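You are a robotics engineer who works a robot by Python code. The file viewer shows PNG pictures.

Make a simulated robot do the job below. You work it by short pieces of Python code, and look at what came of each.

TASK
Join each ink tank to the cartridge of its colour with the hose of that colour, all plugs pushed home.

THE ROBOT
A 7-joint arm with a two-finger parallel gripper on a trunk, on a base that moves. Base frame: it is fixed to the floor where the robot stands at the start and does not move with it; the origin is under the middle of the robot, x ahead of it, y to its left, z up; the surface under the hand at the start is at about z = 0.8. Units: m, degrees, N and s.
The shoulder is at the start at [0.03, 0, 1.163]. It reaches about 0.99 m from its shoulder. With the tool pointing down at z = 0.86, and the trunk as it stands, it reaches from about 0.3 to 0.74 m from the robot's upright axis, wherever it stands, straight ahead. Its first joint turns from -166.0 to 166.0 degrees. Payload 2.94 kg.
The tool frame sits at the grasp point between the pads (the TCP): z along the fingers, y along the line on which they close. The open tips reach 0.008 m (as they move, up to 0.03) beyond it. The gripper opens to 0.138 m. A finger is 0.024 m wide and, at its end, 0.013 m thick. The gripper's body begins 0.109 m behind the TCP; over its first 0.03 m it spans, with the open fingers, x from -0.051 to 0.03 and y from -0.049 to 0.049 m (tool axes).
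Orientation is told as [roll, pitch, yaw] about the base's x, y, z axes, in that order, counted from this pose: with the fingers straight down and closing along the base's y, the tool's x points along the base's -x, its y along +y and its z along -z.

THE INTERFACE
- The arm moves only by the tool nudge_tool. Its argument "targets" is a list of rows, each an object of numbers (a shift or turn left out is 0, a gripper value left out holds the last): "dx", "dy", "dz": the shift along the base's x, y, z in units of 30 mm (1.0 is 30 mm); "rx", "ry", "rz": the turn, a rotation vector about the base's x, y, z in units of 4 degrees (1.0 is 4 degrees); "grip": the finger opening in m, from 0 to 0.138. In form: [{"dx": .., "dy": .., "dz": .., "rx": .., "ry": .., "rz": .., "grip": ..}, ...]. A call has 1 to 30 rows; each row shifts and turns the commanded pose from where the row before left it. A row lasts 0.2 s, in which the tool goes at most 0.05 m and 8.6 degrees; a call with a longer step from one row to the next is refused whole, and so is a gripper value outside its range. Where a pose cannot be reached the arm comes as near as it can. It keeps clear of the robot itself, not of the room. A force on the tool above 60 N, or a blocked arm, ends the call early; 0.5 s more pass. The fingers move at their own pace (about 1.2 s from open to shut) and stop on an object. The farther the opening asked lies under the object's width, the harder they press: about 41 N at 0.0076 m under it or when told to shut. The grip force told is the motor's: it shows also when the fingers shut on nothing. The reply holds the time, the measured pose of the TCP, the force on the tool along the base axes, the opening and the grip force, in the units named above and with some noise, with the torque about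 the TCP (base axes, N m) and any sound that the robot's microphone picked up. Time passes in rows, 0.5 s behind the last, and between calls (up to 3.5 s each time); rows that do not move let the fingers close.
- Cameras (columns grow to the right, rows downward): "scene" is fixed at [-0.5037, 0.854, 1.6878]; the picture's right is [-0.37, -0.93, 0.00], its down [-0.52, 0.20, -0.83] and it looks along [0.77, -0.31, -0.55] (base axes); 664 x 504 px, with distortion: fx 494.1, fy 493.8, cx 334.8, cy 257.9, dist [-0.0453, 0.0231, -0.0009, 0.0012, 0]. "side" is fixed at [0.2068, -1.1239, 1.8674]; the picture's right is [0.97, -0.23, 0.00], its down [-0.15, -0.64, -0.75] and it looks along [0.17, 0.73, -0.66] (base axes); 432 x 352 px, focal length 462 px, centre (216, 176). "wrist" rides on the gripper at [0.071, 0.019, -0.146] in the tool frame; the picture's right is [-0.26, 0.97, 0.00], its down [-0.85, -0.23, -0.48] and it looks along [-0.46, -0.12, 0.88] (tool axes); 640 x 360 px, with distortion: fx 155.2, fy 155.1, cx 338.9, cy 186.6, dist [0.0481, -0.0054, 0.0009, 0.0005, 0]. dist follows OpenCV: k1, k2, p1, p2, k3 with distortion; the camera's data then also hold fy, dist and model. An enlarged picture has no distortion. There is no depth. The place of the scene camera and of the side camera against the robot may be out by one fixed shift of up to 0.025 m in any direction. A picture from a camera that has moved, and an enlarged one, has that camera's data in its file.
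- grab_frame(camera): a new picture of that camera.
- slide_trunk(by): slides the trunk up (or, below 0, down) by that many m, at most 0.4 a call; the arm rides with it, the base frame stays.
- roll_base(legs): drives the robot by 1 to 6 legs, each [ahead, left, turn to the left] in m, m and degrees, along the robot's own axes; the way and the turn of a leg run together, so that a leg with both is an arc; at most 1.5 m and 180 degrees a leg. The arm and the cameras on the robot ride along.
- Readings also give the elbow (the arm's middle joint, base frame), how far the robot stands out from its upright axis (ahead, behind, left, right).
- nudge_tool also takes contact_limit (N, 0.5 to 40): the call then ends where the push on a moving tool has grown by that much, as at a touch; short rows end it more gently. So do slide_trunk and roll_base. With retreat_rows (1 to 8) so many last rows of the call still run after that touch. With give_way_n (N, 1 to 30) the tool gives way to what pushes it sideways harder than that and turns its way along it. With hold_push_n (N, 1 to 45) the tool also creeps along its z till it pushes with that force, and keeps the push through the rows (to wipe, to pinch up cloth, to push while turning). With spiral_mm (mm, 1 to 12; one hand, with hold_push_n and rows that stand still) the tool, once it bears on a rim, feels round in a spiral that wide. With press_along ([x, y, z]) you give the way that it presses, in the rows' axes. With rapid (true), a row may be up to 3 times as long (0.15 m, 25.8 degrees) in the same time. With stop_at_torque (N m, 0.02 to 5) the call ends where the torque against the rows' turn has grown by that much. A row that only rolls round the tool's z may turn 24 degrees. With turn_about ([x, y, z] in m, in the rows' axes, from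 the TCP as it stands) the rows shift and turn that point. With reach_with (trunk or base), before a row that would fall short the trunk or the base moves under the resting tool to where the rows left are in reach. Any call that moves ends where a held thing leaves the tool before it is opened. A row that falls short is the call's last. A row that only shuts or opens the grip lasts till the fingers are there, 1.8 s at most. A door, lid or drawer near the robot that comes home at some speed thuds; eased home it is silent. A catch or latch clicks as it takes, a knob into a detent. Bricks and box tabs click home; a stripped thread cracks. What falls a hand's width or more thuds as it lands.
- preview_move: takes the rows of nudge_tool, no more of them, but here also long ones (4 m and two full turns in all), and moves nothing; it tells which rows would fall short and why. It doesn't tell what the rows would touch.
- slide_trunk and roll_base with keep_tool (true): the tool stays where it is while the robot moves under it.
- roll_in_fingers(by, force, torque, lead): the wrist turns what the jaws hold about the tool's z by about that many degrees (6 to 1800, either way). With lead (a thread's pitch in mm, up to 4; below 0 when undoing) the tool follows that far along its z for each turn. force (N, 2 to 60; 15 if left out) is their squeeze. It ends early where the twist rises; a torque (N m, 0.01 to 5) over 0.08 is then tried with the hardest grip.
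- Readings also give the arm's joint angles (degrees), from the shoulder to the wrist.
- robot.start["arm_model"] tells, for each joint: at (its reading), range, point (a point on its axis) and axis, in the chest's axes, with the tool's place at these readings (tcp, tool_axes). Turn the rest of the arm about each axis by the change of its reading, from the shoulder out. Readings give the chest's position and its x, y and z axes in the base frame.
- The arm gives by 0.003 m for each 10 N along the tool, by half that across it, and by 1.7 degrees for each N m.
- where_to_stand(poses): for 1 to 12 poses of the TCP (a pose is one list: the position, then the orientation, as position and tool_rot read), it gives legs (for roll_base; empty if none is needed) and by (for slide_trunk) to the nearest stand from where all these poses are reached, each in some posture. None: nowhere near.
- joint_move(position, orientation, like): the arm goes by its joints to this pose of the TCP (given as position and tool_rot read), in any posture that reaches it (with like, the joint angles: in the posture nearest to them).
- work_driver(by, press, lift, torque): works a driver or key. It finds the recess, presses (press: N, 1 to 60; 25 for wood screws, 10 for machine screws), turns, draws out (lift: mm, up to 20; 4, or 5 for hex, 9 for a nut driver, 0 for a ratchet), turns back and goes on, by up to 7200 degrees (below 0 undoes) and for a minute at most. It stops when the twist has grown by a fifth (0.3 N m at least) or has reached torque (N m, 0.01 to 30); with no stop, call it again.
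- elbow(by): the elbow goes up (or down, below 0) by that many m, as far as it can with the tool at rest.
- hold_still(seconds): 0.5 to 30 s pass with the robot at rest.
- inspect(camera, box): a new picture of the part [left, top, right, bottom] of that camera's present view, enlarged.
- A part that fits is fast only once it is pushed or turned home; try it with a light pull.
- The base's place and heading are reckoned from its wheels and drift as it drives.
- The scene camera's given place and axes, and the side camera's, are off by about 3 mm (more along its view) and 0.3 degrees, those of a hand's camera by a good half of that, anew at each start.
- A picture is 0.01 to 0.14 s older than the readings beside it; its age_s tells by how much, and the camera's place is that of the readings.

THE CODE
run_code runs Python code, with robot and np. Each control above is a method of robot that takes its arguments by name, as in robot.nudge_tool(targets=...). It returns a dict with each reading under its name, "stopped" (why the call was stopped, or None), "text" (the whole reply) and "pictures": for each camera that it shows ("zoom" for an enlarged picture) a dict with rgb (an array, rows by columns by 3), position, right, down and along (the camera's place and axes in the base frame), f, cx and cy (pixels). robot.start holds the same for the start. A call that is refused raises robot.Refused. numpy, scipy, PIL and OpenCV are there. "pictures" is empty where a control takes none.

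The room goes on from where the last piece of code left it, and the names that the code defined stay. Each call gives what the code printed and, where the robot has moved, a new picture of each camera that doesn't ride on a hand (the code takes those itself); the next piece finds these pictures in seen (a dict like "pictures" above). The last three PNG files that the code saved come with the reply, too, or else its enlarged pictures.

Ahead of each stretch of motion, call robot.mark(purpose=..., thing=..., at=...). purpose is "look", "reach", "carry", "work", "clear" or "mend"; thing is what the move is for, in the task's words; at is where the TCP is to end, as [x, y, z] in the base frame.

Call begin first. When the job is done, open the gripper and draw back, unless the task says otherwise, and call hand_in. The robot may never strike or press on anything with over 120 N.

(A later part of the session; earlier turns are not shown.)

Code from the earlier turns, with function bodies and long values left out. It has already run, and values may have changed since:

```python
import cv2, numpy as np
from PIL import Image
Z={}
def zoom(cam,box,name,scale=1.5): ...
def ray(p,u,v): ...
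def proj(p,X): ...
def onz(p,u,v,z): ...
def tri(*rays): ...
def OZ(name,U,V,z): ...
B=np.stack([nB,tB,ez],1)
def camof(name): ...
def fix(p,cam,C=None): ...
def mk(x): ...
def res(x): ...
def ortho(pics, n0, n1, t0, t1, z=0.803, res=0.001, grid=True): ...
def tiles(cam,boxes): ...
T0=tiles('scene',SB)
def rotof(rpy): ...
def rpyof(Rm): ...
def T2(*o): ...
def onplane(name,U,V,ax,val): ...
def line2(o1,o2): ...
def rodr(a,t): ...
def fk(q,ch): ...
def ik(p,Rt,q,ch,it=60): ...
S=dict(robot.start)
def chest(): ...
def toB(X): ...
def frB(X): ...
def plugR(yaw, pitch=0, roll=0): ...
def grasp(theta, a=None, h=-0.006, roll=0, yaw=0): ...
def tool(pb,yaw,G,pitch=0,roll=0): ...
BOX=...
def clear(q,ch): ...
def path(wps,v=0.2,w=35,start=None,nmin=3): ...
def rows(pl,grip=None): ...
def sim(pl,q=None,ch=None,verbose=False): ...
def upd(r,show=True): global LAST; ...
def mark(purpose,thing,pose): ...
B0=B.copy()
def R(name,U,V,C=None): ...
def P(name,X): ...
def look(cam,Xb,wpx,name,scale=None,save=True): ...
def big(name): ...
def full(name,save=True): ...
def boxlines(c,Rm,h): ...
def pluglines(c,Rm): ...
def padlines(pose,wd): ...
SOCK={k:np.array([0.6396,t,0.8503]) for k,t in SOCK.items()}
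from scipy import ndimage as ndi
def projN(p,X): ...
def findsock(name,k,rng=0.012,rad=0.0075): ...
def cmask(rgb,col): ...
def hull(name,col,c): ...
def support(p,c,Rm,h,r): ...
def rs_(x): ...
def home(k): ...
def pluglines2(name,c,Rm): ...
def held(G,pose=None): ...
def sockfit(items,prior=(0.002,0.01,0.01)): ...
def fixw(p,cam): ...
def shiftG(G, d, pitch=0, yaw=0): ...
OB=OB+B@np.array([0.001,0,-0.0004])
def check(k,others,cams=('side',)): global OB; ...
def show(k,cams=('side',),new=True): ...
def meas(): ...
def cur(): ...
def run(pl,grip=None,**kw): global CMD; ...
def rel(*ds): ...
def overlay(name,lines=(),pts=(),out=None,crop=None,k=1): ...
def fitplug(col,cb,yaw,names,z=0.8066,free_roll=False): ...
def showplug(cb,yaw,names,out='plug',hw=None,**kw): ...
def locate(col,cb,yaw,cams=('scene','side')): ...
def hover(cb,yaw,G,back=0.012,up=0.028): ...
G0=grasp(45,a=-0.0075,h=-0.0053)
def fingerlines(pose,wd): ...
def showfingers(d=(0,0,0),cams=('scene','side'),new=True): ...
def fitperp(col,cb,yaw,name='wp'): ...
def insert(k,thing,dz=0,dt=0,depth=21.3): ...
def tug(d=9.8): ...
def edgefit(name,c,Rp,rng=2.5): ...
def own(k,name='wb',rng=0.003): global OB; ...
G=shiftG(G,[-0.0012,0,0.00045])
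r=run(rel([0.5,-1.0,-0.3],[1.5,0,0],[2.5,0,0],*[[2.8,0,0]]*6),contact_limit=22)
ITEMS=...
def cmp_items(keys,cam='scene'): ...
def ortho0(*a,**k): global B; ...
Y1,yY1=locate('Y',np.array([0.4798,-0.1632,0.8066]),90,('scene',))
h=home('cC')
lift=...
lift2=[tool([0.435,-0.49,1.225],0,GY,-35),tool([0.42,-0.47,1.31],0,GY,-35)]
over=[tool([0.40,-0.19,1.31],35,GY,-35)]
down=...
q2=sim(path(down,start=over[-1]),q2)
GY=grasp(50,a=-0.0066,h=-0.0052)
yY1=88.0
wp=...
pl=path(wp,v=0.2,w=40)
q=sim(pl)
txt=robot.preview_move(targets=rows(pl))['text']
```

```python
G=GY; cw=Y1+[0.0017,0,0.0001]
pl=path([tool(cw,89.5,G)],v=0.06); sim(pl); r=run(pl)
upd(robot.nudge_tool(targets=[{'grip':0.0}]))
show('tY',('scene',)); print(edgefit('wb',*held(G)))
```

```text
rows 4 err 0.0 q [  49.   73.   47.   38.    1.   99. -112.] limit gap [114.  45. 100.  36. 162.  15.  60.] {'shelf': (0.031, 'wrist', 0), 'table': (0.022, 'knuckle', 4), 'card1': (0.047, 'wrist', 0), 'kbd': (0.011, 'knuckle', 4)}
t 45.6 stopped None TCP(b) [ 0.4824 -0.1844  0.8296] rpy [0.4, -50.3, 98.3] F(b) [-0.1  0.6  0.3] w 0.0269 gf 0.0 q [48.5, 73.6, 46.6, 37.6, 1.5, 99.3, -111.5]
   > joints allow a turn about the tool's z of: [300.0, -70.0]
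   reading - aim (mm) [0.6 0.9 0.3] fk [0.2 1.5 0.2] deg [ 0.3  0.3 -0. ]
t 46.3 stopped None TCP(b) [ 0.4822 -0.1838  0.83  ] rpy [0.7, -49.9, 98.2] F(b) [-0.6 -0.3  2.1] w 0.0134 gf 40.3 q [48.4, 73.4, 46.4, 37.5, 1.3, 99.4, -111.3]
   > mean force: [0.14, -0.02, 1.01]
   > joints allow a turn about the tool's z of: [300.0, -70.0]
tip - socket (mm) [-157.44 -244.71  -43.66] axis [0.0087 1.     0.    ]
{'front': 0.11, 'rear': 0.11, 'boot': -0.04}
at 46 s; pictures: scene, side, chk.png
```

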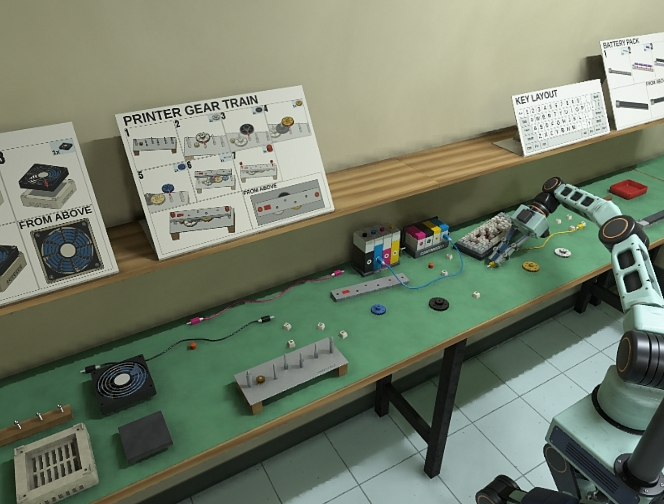

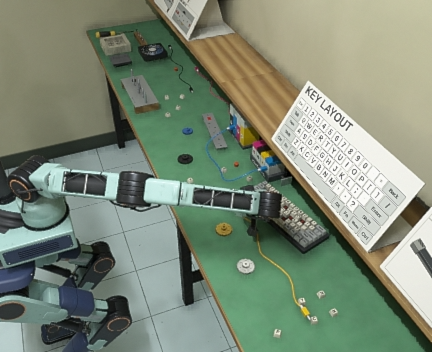

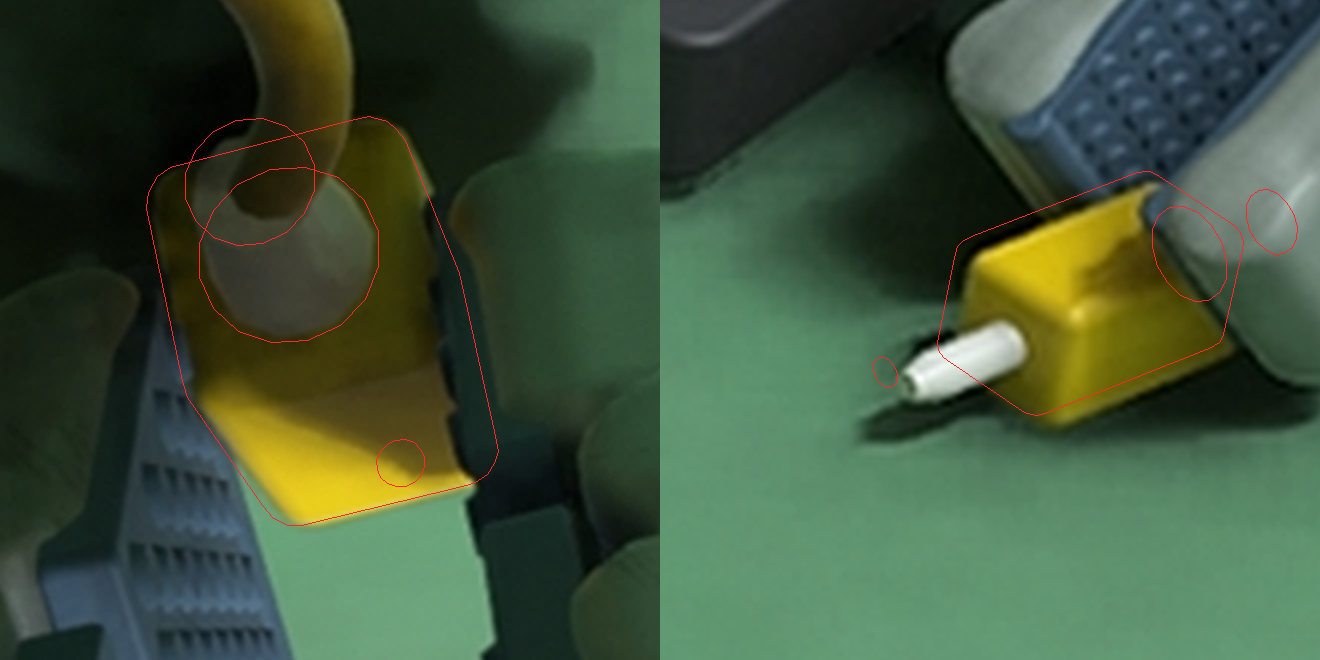

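```python
mark('carry','yellow hose plug to yellow ink tank',tool(home('tY'),0,G))
lift=[tool([0.474,-0.182,0.866],70,G,-3),tool([0.455,-0.255,0.957],42,G,-10),tool([0.44,-0.365,1.06],16,G,-20),tool([0.435,-0.445,1.135],6,G,-27)]
pl=path(lift,v=0.16,w=32); q=sim(pl); print(robot.preview_move(targets=rows(pl))['text'])
run(pl)
look('scene',[0.46,-0.5,0.95],200,'s5'); look('side',[0.46,-0.55,0.85],110,'d5')
```

```text
rows 18 err 0.0 q [103.  39.  62.  81.  47.  46. -90.] limit gap [ 60.  45.  84.  36. 117.  16.  60.] {'shelf': (0.045, 'wrist', 0), 'table': (0.022, 'knuckle', 0), 'kbd': (0.011, 'knuckle', 0)}
every row is in reach
t 50.4 stopped None TCP(b) [ 0.408  -0.4481  1.146 ] rpy [0.2, -77.1, 15.1] F(b) [-0.2  0.2  0.4] w 0.0134 gf 40.4 q [102.5, 38.0, 61.3, 80.6, 47.8, 46.5, -90.7]
   > joints allow a turn about the tool's z of: [270.0, -150.0]
   reading - aim (mm) [ 1.9 -0.1  0.4] fk [0.9 1.5 0.9] deg [ 0.1 -0.1  0.1]
at 51 s; pictures: scene, side, s5.png, d5.png
```

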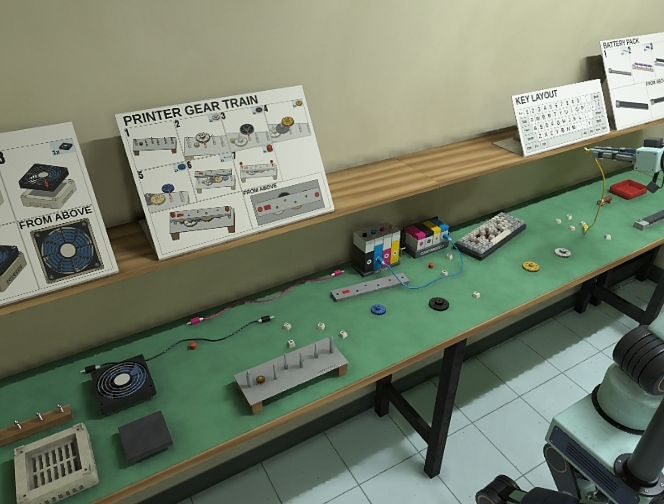

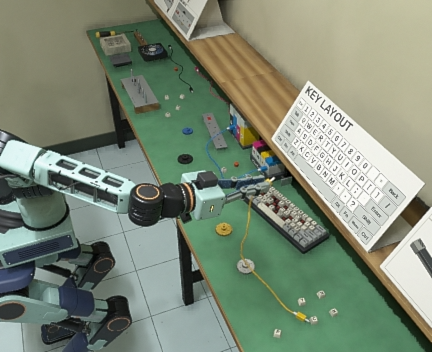

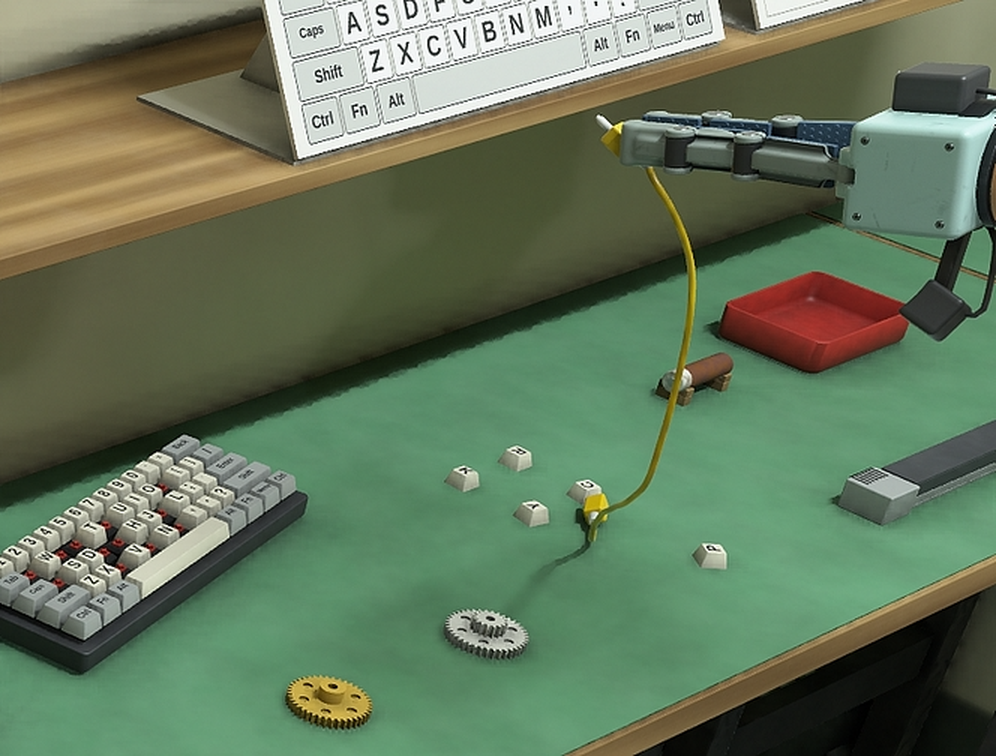

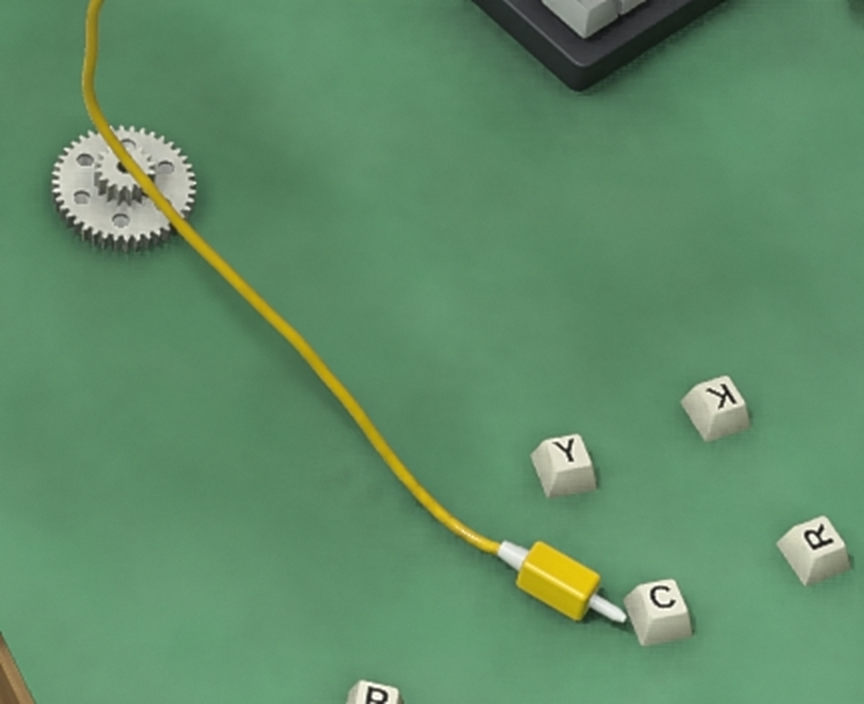

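```python
wp=[tool([0.47,-0.36,1.07],28,G,-20),tool([0.50,-0.24,1.0],48,G,-11),tool([0.505,-0.06,0.99],46,G,-8),tool([0.515,0.095,0.985],24,G,-4)]
pl=path(wp,v=0.17,w=32); q=sim(pl); txt=robot.preview_move(targets=rows(pl))['text']; print(txt)
sim(path([tool([0.555,0.107,0.89],6,G),tool(home('tY')-[0.02,0,0],0,G),tool(home('tY'),0,G)],start=pl[-1]),q)
run(pl)
look('scene',[0.48,-0.1,0.85],200,'s5'); look('side',[0.46,-0.25,0.82],200,'d5'); cmp_items(['Y','C'])
```

```text
rows 20 err 0.0 q [ 63.  11.  67. 117.  50.  13. -69.] limit gap [ 61.  67.  76.  30. 114.  42.  81.] {}
every row is in reach
rows 7 err 0.0 q [-27.  32. -20. 101.  48.  -1. -34.] limit gap [101.  86.  80.  29. 114. 102. 103.] {'tanks': (0.028, 'knuckle', 7), 'cart': (0.059, 'knuckle', 7)}
t 55.5 stopped None TCP(b) [0.4952 0.0875 1.0058] rpy [0.5, -53.8, 32.6] F(b) [-0.5 -0.2  0.4] w 0.0134 gf 41.1 q [61.6, 10.5, 65.8, 116.4, 49.3, 13.4, -67.9]
   > joints allow a turn about the tool's z of: [250.0, -210.0]
   reading - aim (mm) [ 0.9  1.7 -0.3] fk [ 0.8 -0.1  0.4] deg [ 0.2  0.3 -0.1]
at 56 s; pictures: scene, side, s5.png, d5.png, items.png
```

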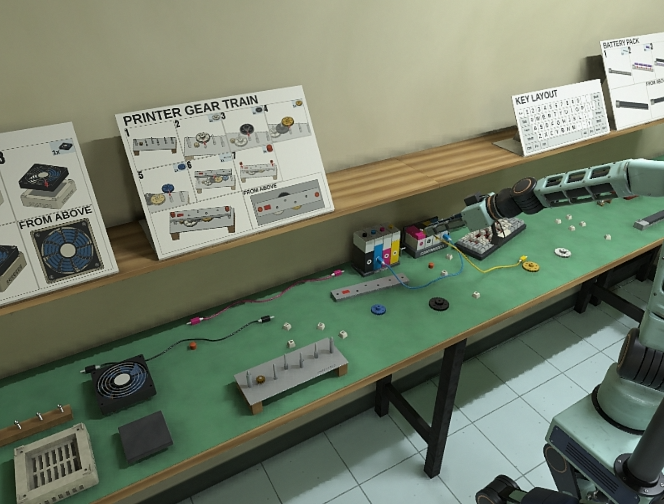

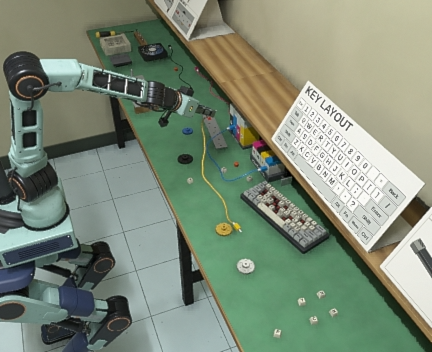

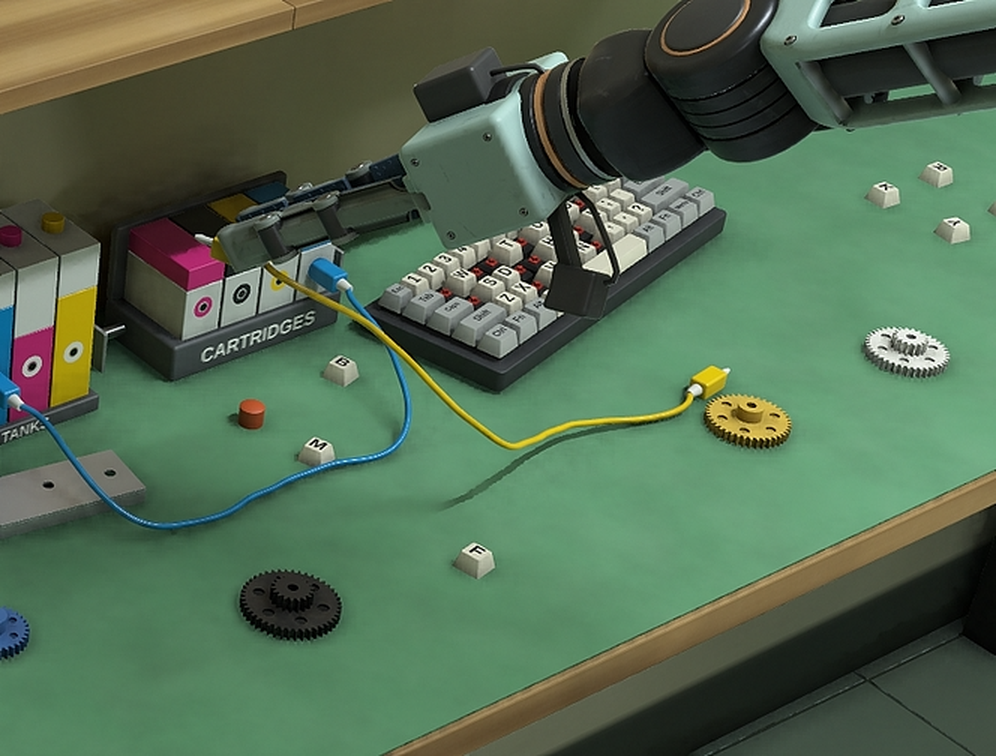

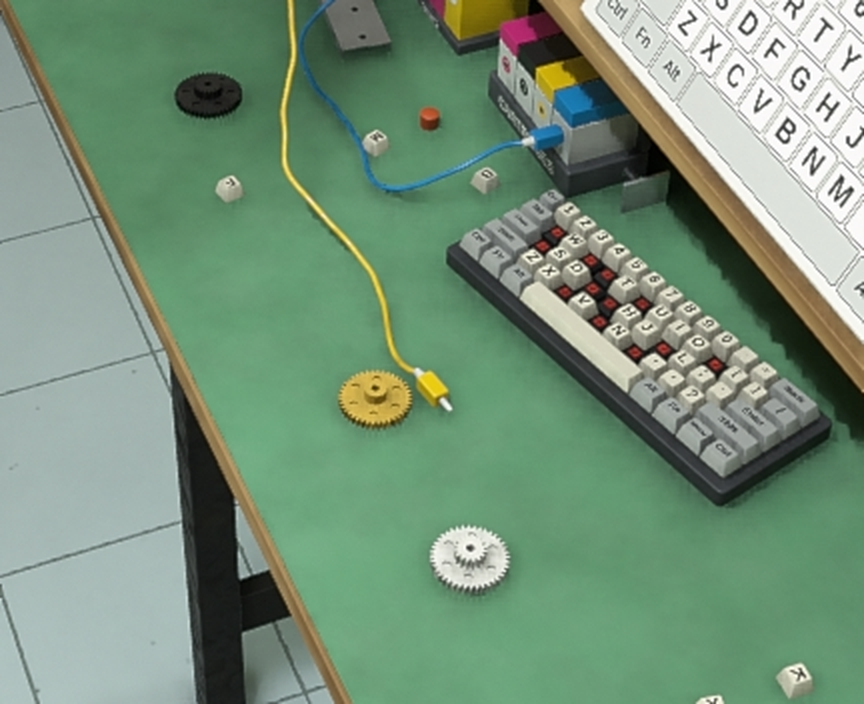

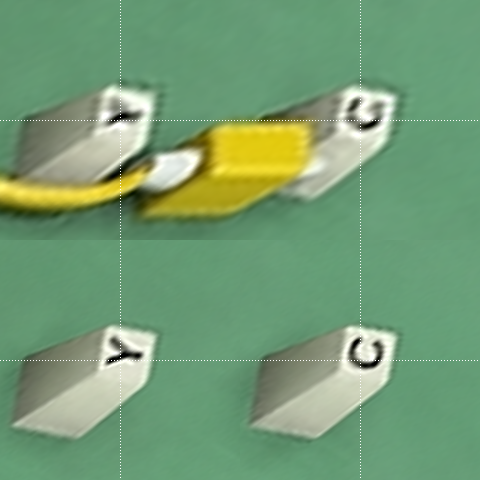

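```python
h=home('tY')
wp=[tool([0.54,0.138,0.975],14,G,-2),tool([0.58,0.125,0.925],4,G),tool(h+[-0.032,0.002,0.014],0,G),tool(h+[-0.0175,0,0.0005],0,G)]
pl=path(wp,v=0.13,w=30); q=sim(pl,verbose=True); txt=robot.preview_move(targets=rows(pl))['text']; print(txt)
run(pl)
def check2(k,cams=('side',)):
    global G
    c,Rp=held(G); look('wrist',toB(c),106,'wb',save=False); own(k,rng=0.006)
    print(edgefit('wb',*held(G))); show(k,cams)
G=shiftG(G,[-0.0012,0,0.0004])
check2('tY')
look('scene',[0.48,-0.05,0.82],200,'s5')
```

```text
0 [ 62.  11.  67. 117.  50.  13. -69.] 0.0
1 [ 58.  10.  63. 116.  48.  12. -65.] 0.0
2 [ 46.   8.  53. 116.  41.  10. -54.] 0.0
3 [ 16.   8.  27. 114.  20.   8. -26.] 0.0
4 [-12.  10.  -1. 111.  -1.   7.   1.] 0.0
5 [-24.  14. -13. 109.  -8.   7.  13.] 0.0
6 [-30.  18. -19. 107. -10.   6.  18.] 0.0
7 [-33.  21. -24. 107. -10.   4.  21.] 0.0
8 [-35.  24. -27. 108.  -9.   1.  23.] 0.0
9 [-35.  27. -27. 108.  -8.  -1.  24.] 0.0
10 [-33.  29. -26. 106.  -8.  -2.  24.] 0.0
11 [-31.  30. -25. 105.  -9.  -2.  24.] 0.0
rows 11 err 0.0 q [-31.  30. -25. 105.  -9.  -2.  24.] limit gap [102.  88.  80.  30. 114. 102. 103.] {'shelf': (0.047, 'conn', 6), 'tanks': (0.046, 'knuckle', 11)}
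every row is in reach
t 58.5 stopped None TCP(b) [0.5896 0.1044 0.8746] rpy [0.2, -50.0, 8.9] F(b) [1.5 0.3 0.2] w 0.0134 gf 40.3 q [-31.1, 30.1, -24.3, 105.2, -8.2, -2.1, 23.8]
   > joints allow a turn about the tool's z of: [250.0, -320.0]
   reading - aim (mm) [ 0.6 -0.6  1.1] fk [ 0.3 -0.5  1. ] deg [ 0.1 -0.  -0.1]
own ring [ 1.1 -0. ] 3.4
{'front': -0.04, 'rear': 0.29, 'boot': 0.02}
tip - socket (mm) [-6.2 -1.1  0.9] axis [ 1. -0. -0.]
at 58 s; pictures: scene, side, chk.png, s5.png
```

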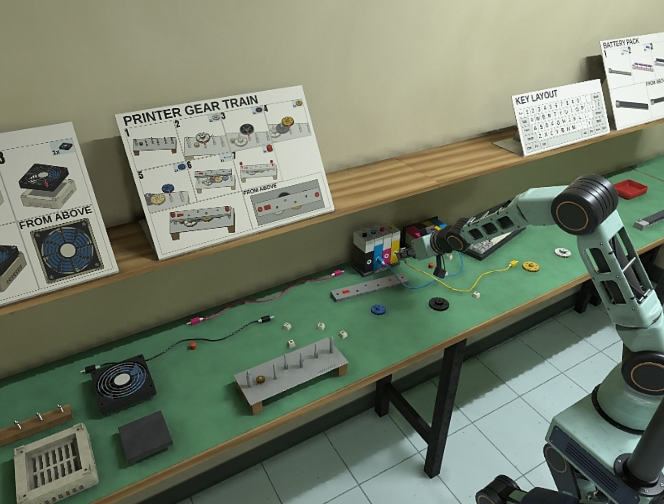

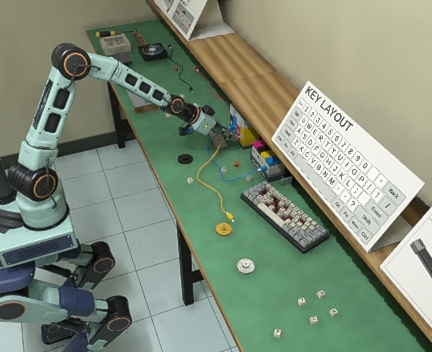

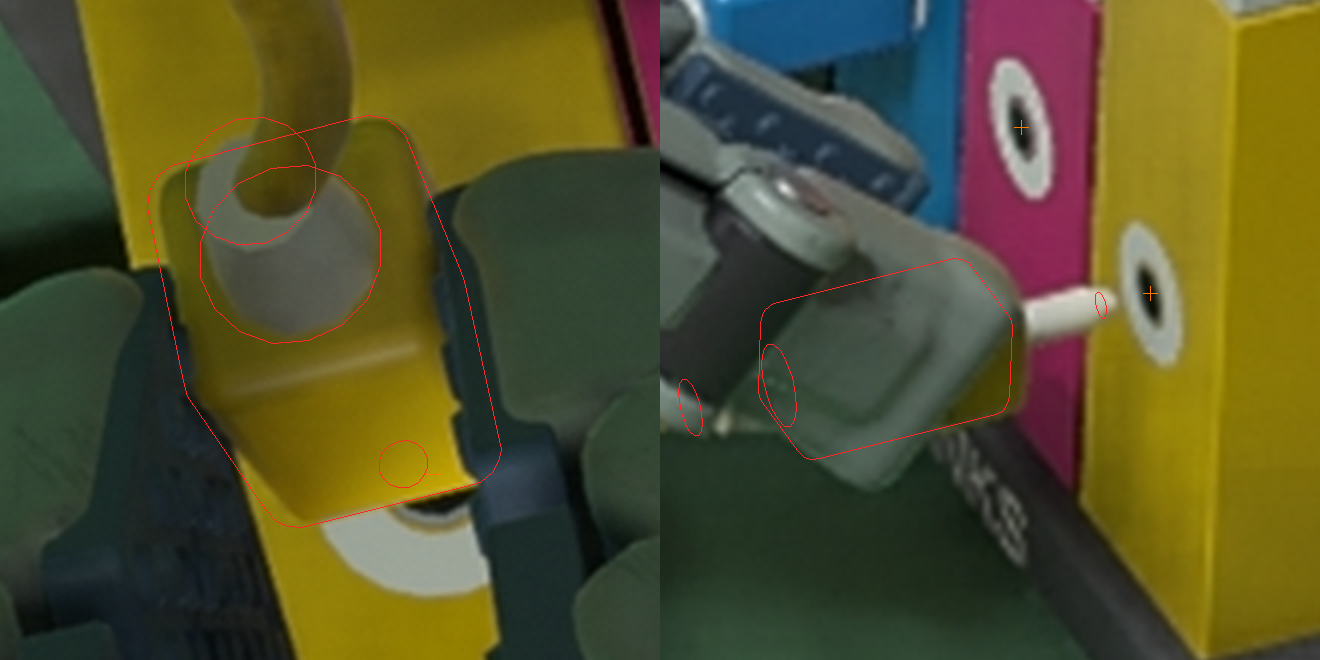

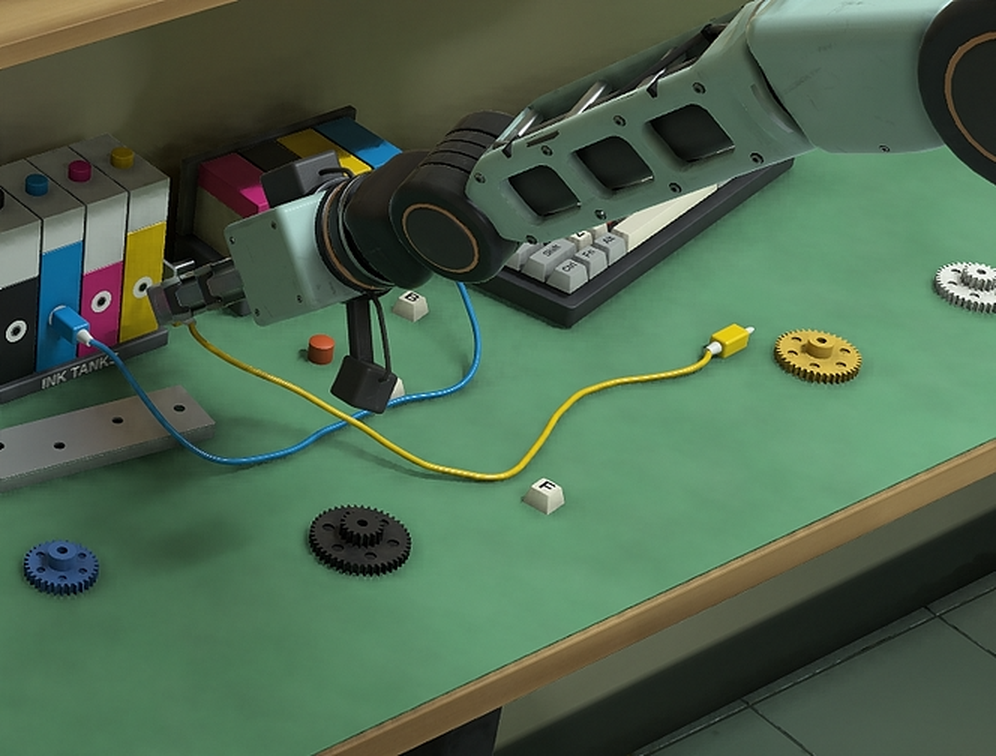

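```python
G=shiftG(G,[0.0014,0.0002,-0.00045])
r=insert('tY','yellow hose plug into yellow ink tank',dz=-0.5,depth=20.3)
if 'snap' in r['text'] and not r['stopped']: tug(9.3)
show('tY',('side','scene'))
def rough(col,cb,cam='side'):
    nm='dp' if cam=='side' else 'sp'; look(cam,cb,72 if cam=='side' else 110,nm,scale=2,save=False); dt=ndi.distance_transform_edt(cmask(Z[nm]['rgb'],col))
    u0,v0=P(nm,frB(cb))/2; yy,xx=np.indices(dt.shape); dt[np.hypot(xx-u0,yy-v0)>60]=0
    v,u=np.unravel_index(dt.argmax(),dt.shape); return toB(OZ(nm,u*2,v*2,0.807+OB[2]))
Y2,yY2=locate('Y',toB(OZ('s5',731,340,0.807+OB[2])),-82)
```

```text
t 60.7 stopped stopped in row 9: the force on the tool changed by as much as was asked; the commanded pose now lies on the row's line, as far along as the tool got TCP(b) [0.5955 0.1058 0.8728] rpy [0.3, -49.1, 8.9] F(b) [-5.1 -0.1  0.7] w 0.0134 gf 40.5 q [-29.4, 30.8, -22.4, 103.2, -8.3, -0.2, 23.5]
   > joints allow a turn about the tool's z of: [250.0, -320.0]
   > stopped in row 9: the force on the tool changed by as much as was asked; the commanded pose now lies on the row's line, as far along as the tool got
   reading - aim (mm) [-18.6   1.   -0.7] fk [-19.2   0.6  -0.4] deg [ 0.2  0.9 -0. ]
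[0.01, 0.13, 0.01]
tip - socket (mm) [ 1.66  0.95 -0.21] axis [ 1. -0. -0.]
plug [ 0.4489 -0.2224  0.8068] yaw -85.0 res 0.53
at 61 s; pictures: scene, side, chk.png, plug.png
```

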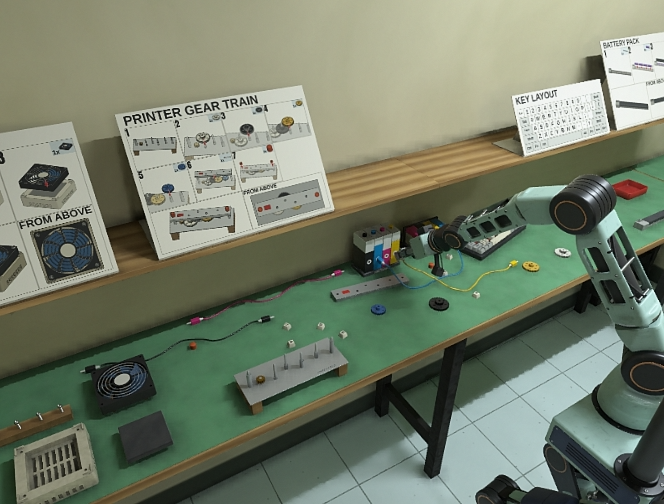

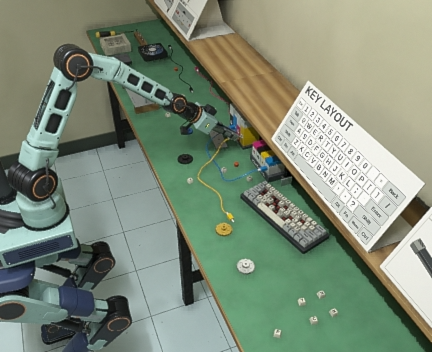

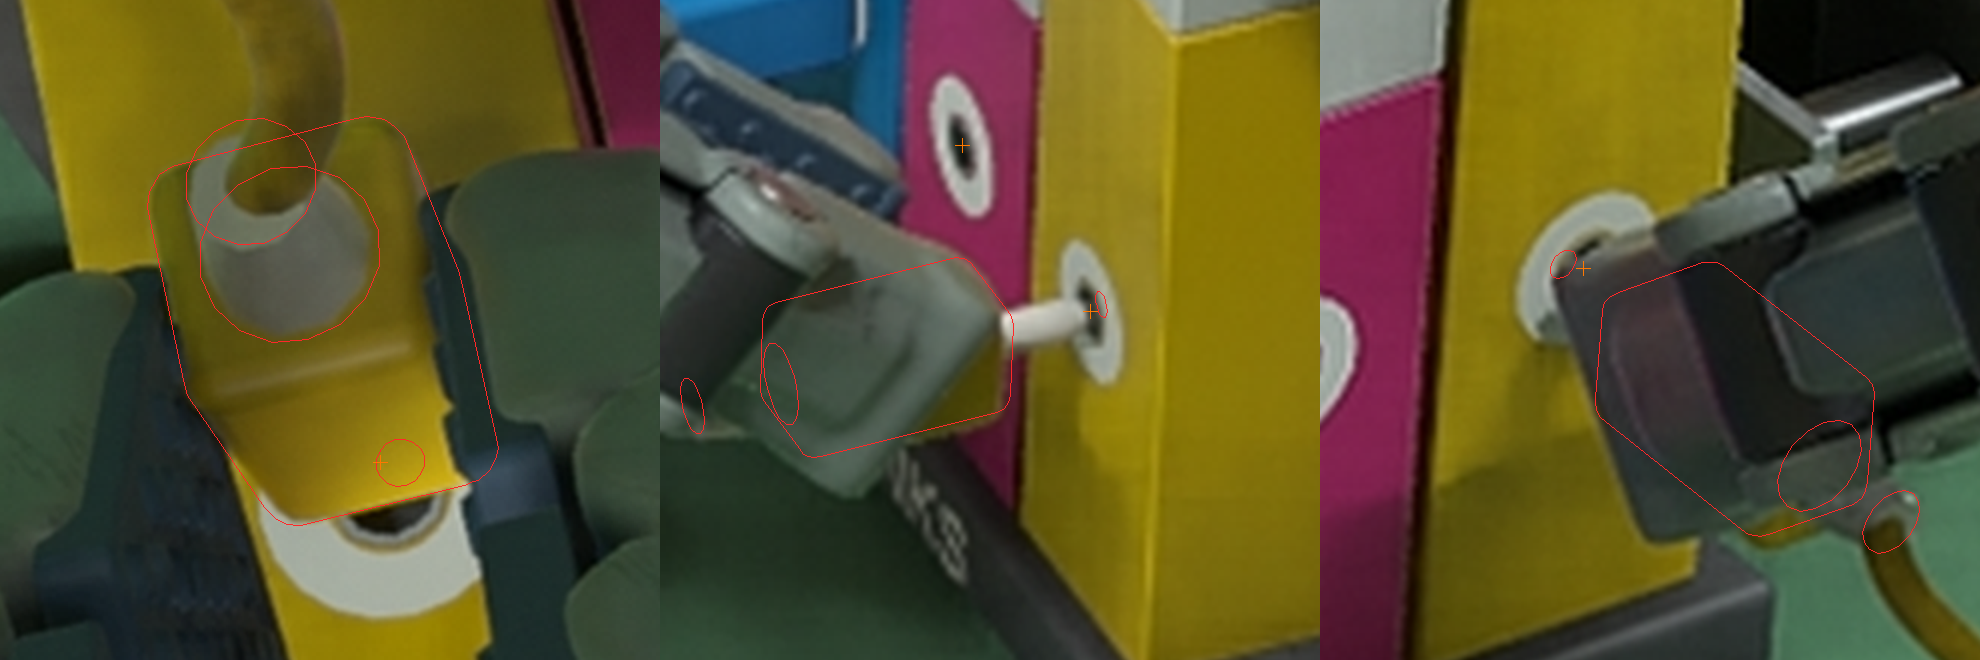

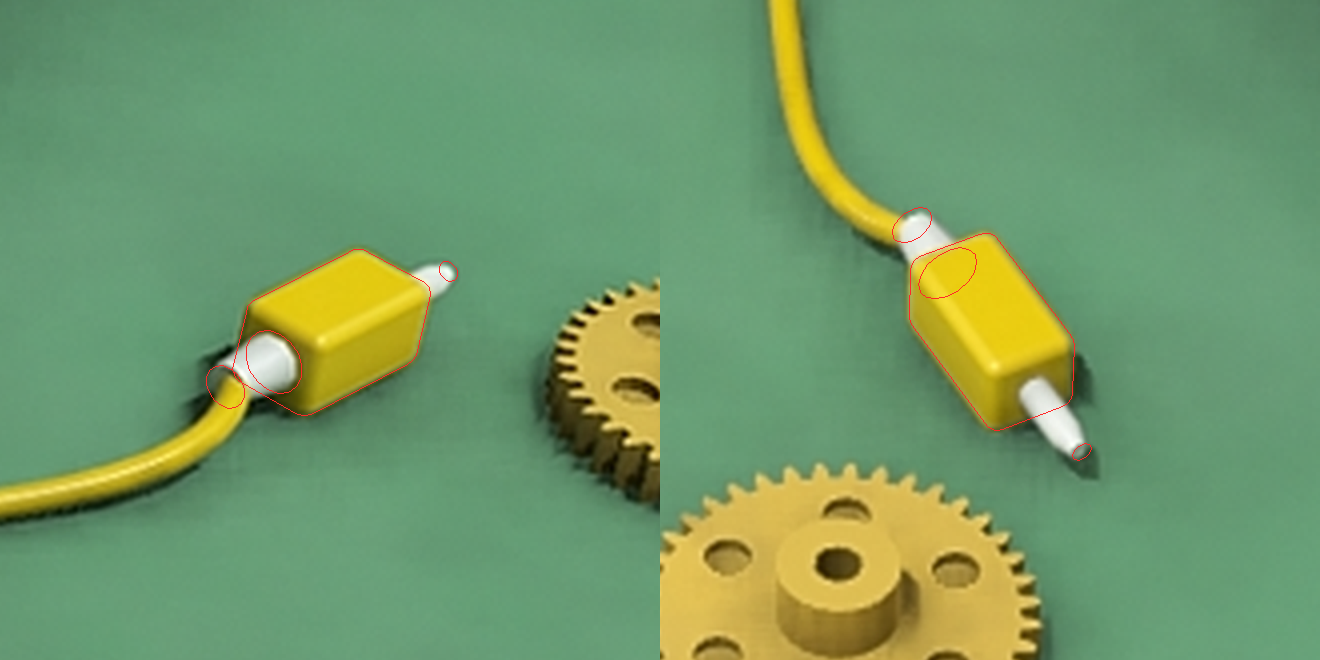

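```python
CMD=tool(home('tY')+[-0.0125+0.0025,0,0.0005],0,G)
mark('mend','yellow hose plug at yellow ink tank',tool(home('tY')-[0.013,0,0],0,G))
run(rel([-2.5,-0.3,0.1],[-0.7,-1.0,0.5]))
check2('tY')
```

```text
t 61.4 stopped None TCP(b) [0.5941 0.1044 0.8742] rpy [0.6, -49.8, 8.7] F(b) [0.5 0.1 0.4] w 0.0134 gf 41.1 q [-29.7, 30.5, -22.9, 104.0, -8.3, -1.5, 23.5]
   > joints allow a turn about the tool's z of: [250.0, -320.0]
   reading - aim (mm) [1.  0.9 0.1] fk [1.5 0.5 0.7] deg [0.4 0.2 0. ]
own ring [-0.6  0.7] 3.5
{'front': -0.25, 'rear': 0.2, 'boot': -0.1}
tip - socket (mm) [-0.7 -0.7  0.4] axis [ 1. -0. -0.]
at 61 s; pictures: scene, side, chk.png
```

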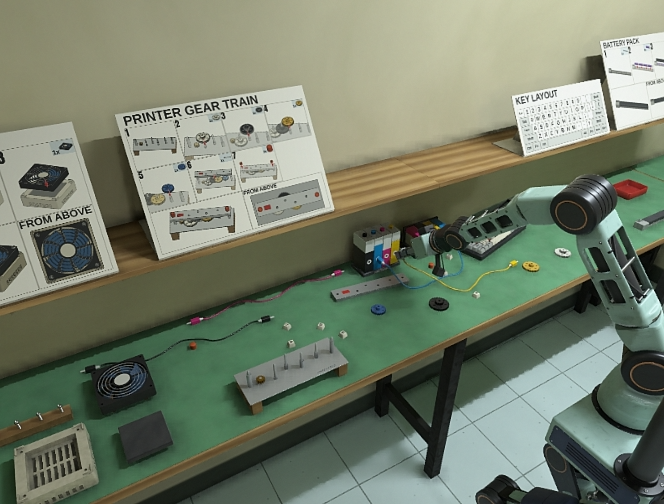

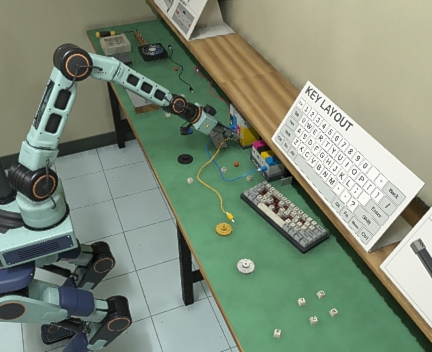

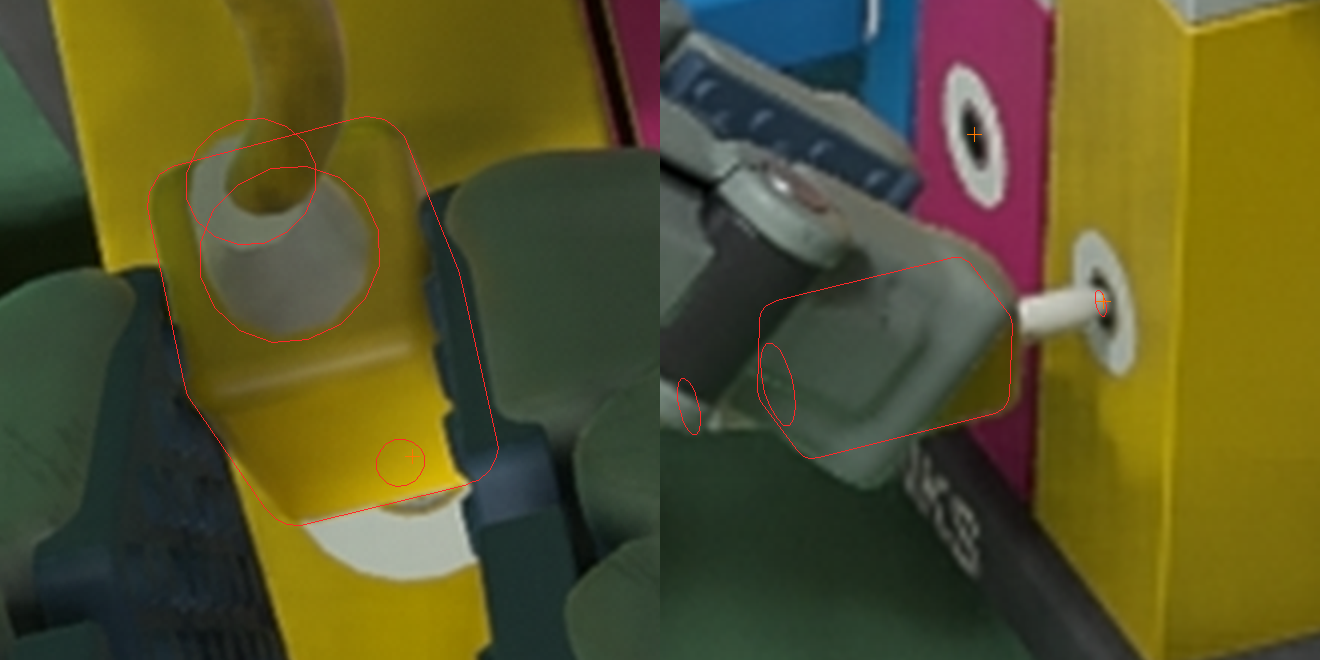

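```python
def push(k,thing,dt,dz,depth=20.3,tg=9.3):
    c,Rp=held(G); e=(toB(c+Rp[:,0]*0.0245)-SOCK[k])*1e3
    mark('work',thing,tool(home(k),0,G))
    a=4.5-e[0]; n=int(np.ceil((a-0.8)/2.2))
    r=run(rel([0.8,dt,dz],*[[(a-0.8)/n,0,0]]*n),contact_limit=12)
    F=-(B.T@np.array(S['force']))[0]
    if r['stopped'] or F>5.5: print('resists',F); return r
    r=run(rel(*[[(depth-4.5)/5,0,0]]*5),contact_limit=22); print(S['torque'])
    if 'snap' in r['text'] and not r['stopped']: tug(tg)
    return r
r=push('tY','yellow hose plug into yellow ink tank',0.1,0.5)
show('tY',('side','scene'))
```

```text
t 62.4 stopped None TCP(b) [0.595  0.1053 0.8742] rpy [0.6, -49.4, 8.8] F(b) [-6.7 -1.4 -0.8] w 0.0134 gf 41.1 q [-29.0, 30.6, -22.1, 103.3, -8.4, -0.4, 23.4]
   > joints allow a turn about the tool's z of: [250.0, -330.0]
   reading - aim (mm) [-3.3  1.1  0.3] fk [-3.5  0.7 -1.3] deg [0.4 0.6 0.1]
resists 6.700209887022708
tip - socket (mm) [ 4.5 -0.6  0.9] axis [ 1. -0. -0.]
at 62 s; pictures: scene, side, chk.png
```

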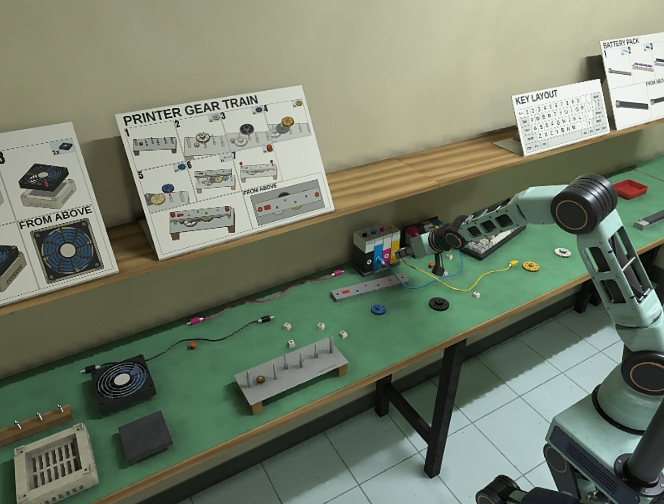

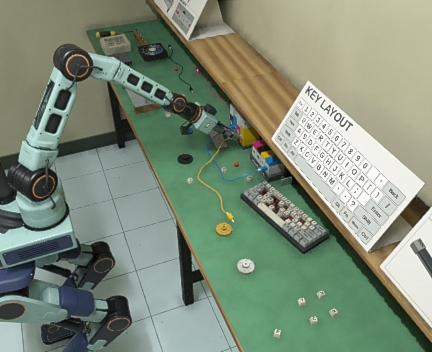

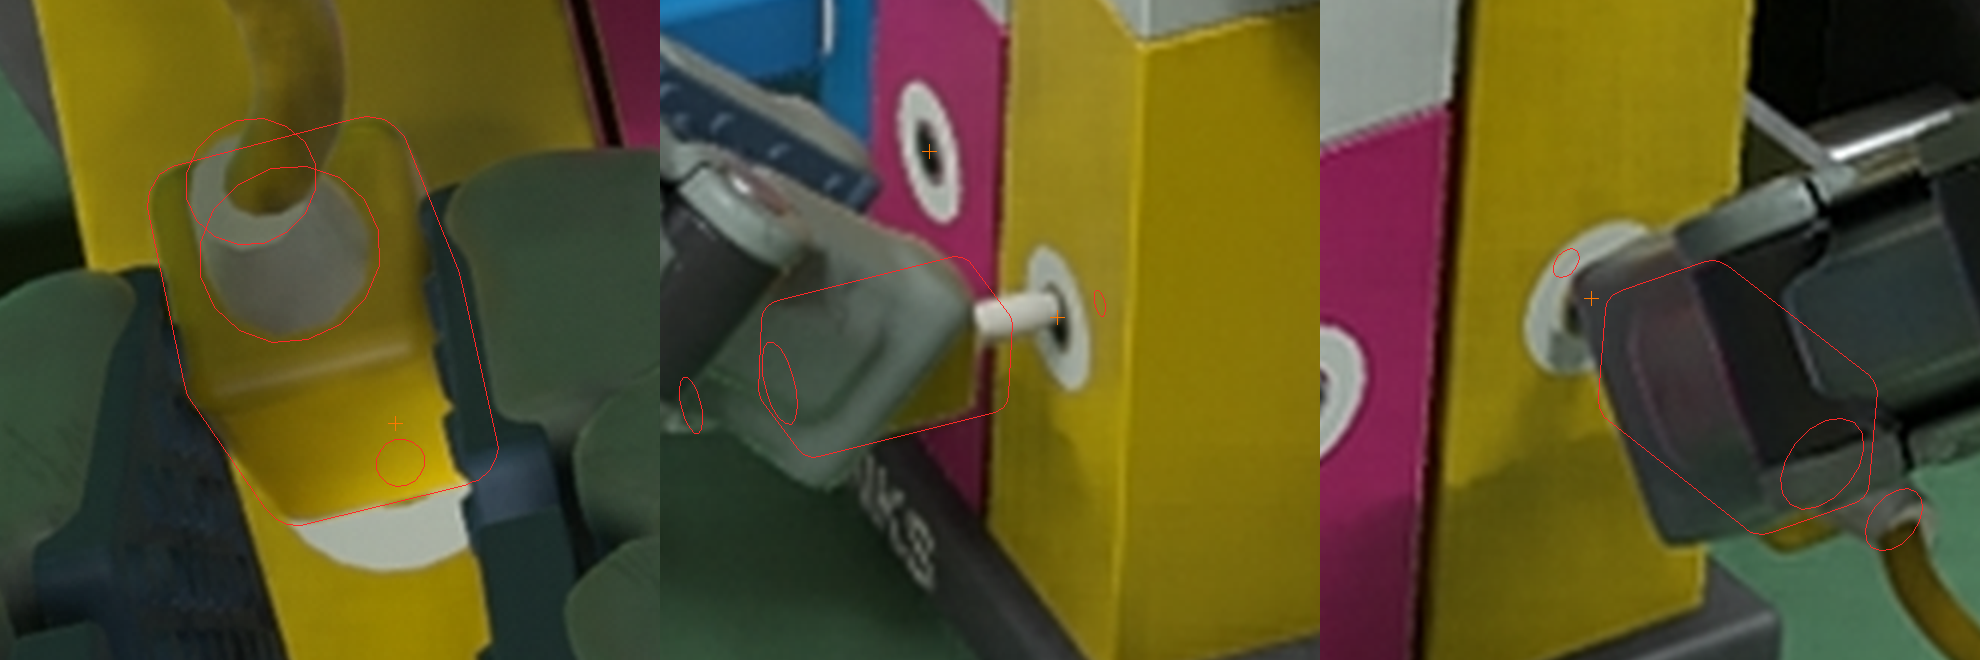

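```python
def feel(mm=2.0,N=16):
    global CMD
    r=upd(robot.nudge_tool(targets=[{'dx':0}]*3,hold_push_n=N,spiral_mm=mm,press_along=[float(x) for x in B[:,0]])); print(S['torque'])
    m=meas(); f=fk(S['joint angles'],chest())[0]; print('moved',(B.T@(m[0]-CMD[0])*1e3).round(1),(B.T@(f-CMD[0])*1e3).round(1)); CMD=((m[0]+f)/2,CMD[1]); return r
r=feel()
show('tY',('side','scene'))
```

```text
t 66.2 stopped stopped in row 3: it sank and bears again, or is held from two sides; the commanded pose is now the measured one TCP(b) [0.607  0.1046 0.874 ] rpy [1.9, -48.6, 8.3] F(b) [-5.3 -1.3  1.5] w 0.0134 gf 40.5 q [-23.0, 31.1, -16.0, 100.5, -9.4, 1.3, 22.3]
   > mean force: [-6.4, -1.67, -1.38]
   > joints allow a turn about the tool's z of: [240.0, -260.0]
   > the tool went since the first touch: [0.0061, 0.0003, 0.0003]
   > heard: snap
   > stopped in row 3: it sank and bears again, or is held from two sides; the commanded pose is now the measured one
[0.03, 0.02, -0.08]
moved [8.7 0.4 0.1] [ 8.6 -0.6 -1. ]
tip - socket (mm) [13.16 -0.69  0.46] axis [ 1. -0. -0.]
at 66 s; pictures: scene, side, chk.png
```

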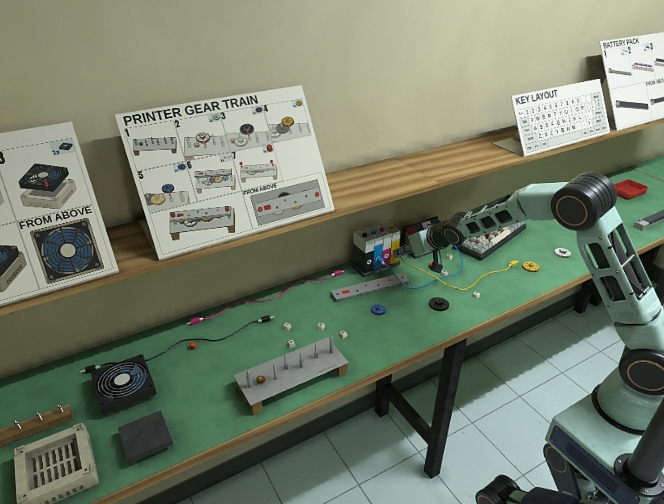

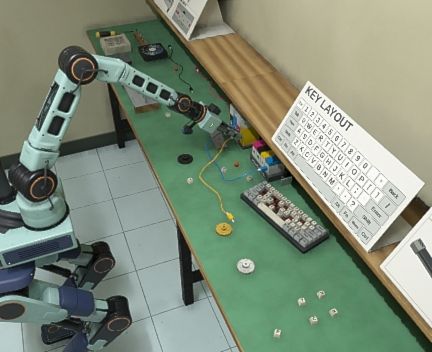

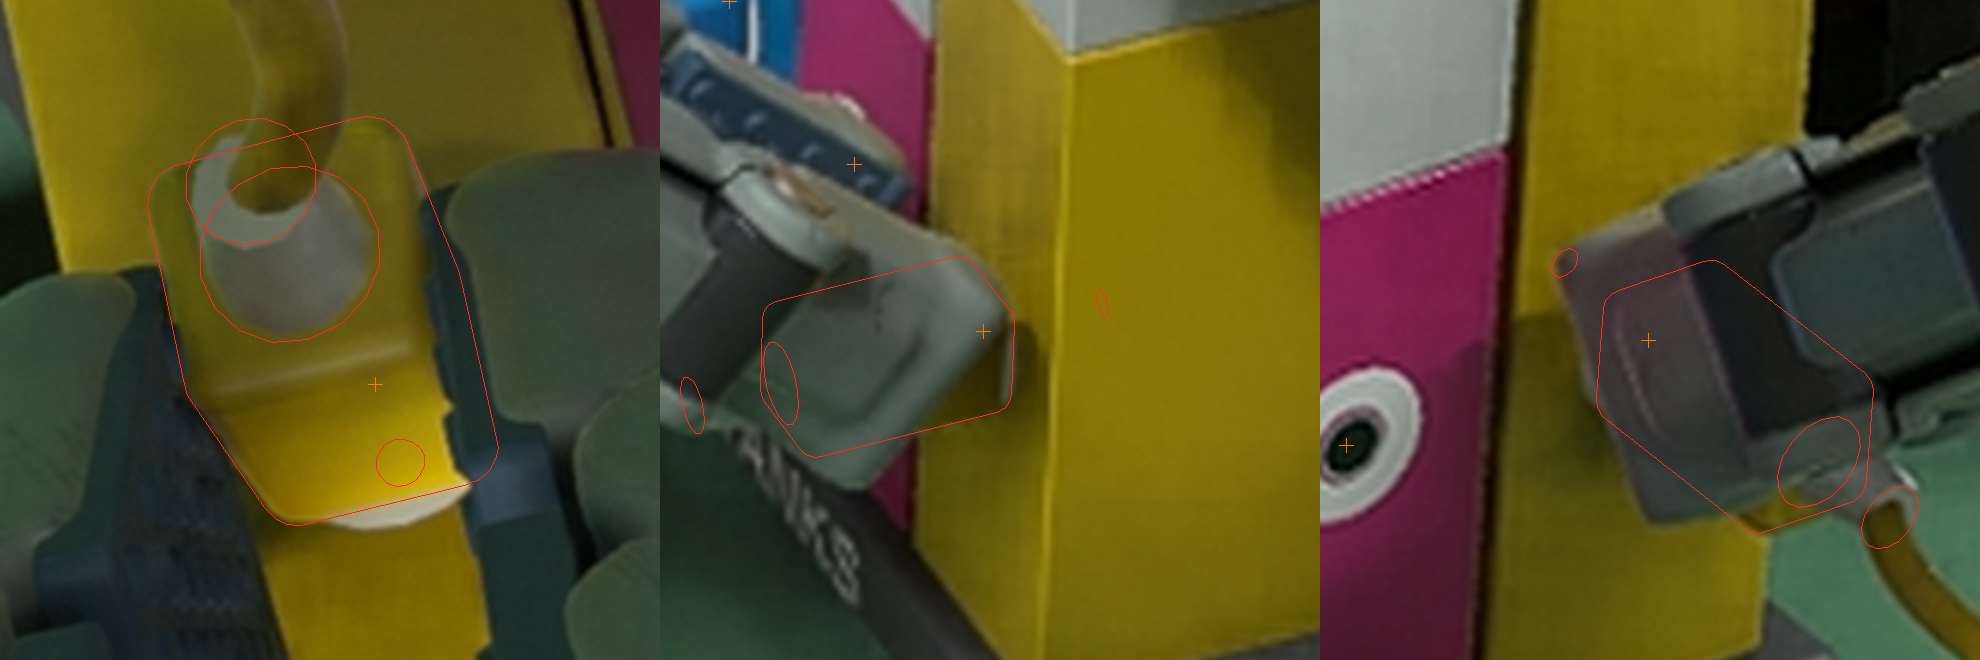

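```python
CMD=(CMD[0],meas()[1])
r=run(rel([-2.5,0,0],[-2.3,0,0]))
def seated(k):
    global OB
    c,Rp=held(G); OBs=OB.copy(); OB=OB+(c+Rp[:,0]*0.012-frB(SOCK[k]))
    look('wrist',toB(c),106,'wb',save=False); _,off,sc=findsock('wb',k,rng=0.003,rad=0.0074); print('ring - model axis (mm)',(off*1e3).round(2),round(sc,1),edgefit('wb',c,Rp))
    ring=[frB(SOCK[k]+[0,off[0]+0.0074*np.cos(t),off[1]+0.0074*np.sin(t)]) for t in np.linspace(0,2*np.pi,40)]; u,v=P('wb',c)
    overlay('wb',pluglines2('wb',c,Rp)+list(zip(ring[:-1:2],ring[1::2])),out='seat',crop=[int(u)-165,int(v)-165,int(u)+165,int(v)+165],k=3); OB=OBs
seated('tY')
```

```text
t 66.7 stopped None TCP(b) [0.6067 0.1045 0.8737] rpy [2.0, -49.2, 8.4] F(b) [ 6.8 -0.5 -0.9] w 0.0134 gf 41.0 q [-23.8, 31.0, -16.9, 101.2, -9.3, 0.2, 22.4]
   > joints allow a turn about the tool's z of: [240.0, -270.0]
   reading - aim (mm) [4.6 0.4 0.2] fk [6.3 1.  0.4] deg [ 0.1 -0.6  0.2]
ring - model axis (mm) [-0.5  0.1] 2.9 {'front': 1.31, 'rear': 0.32, 'boot': -0.1}
at 67 s; pictures: scene, side, seat.png
```

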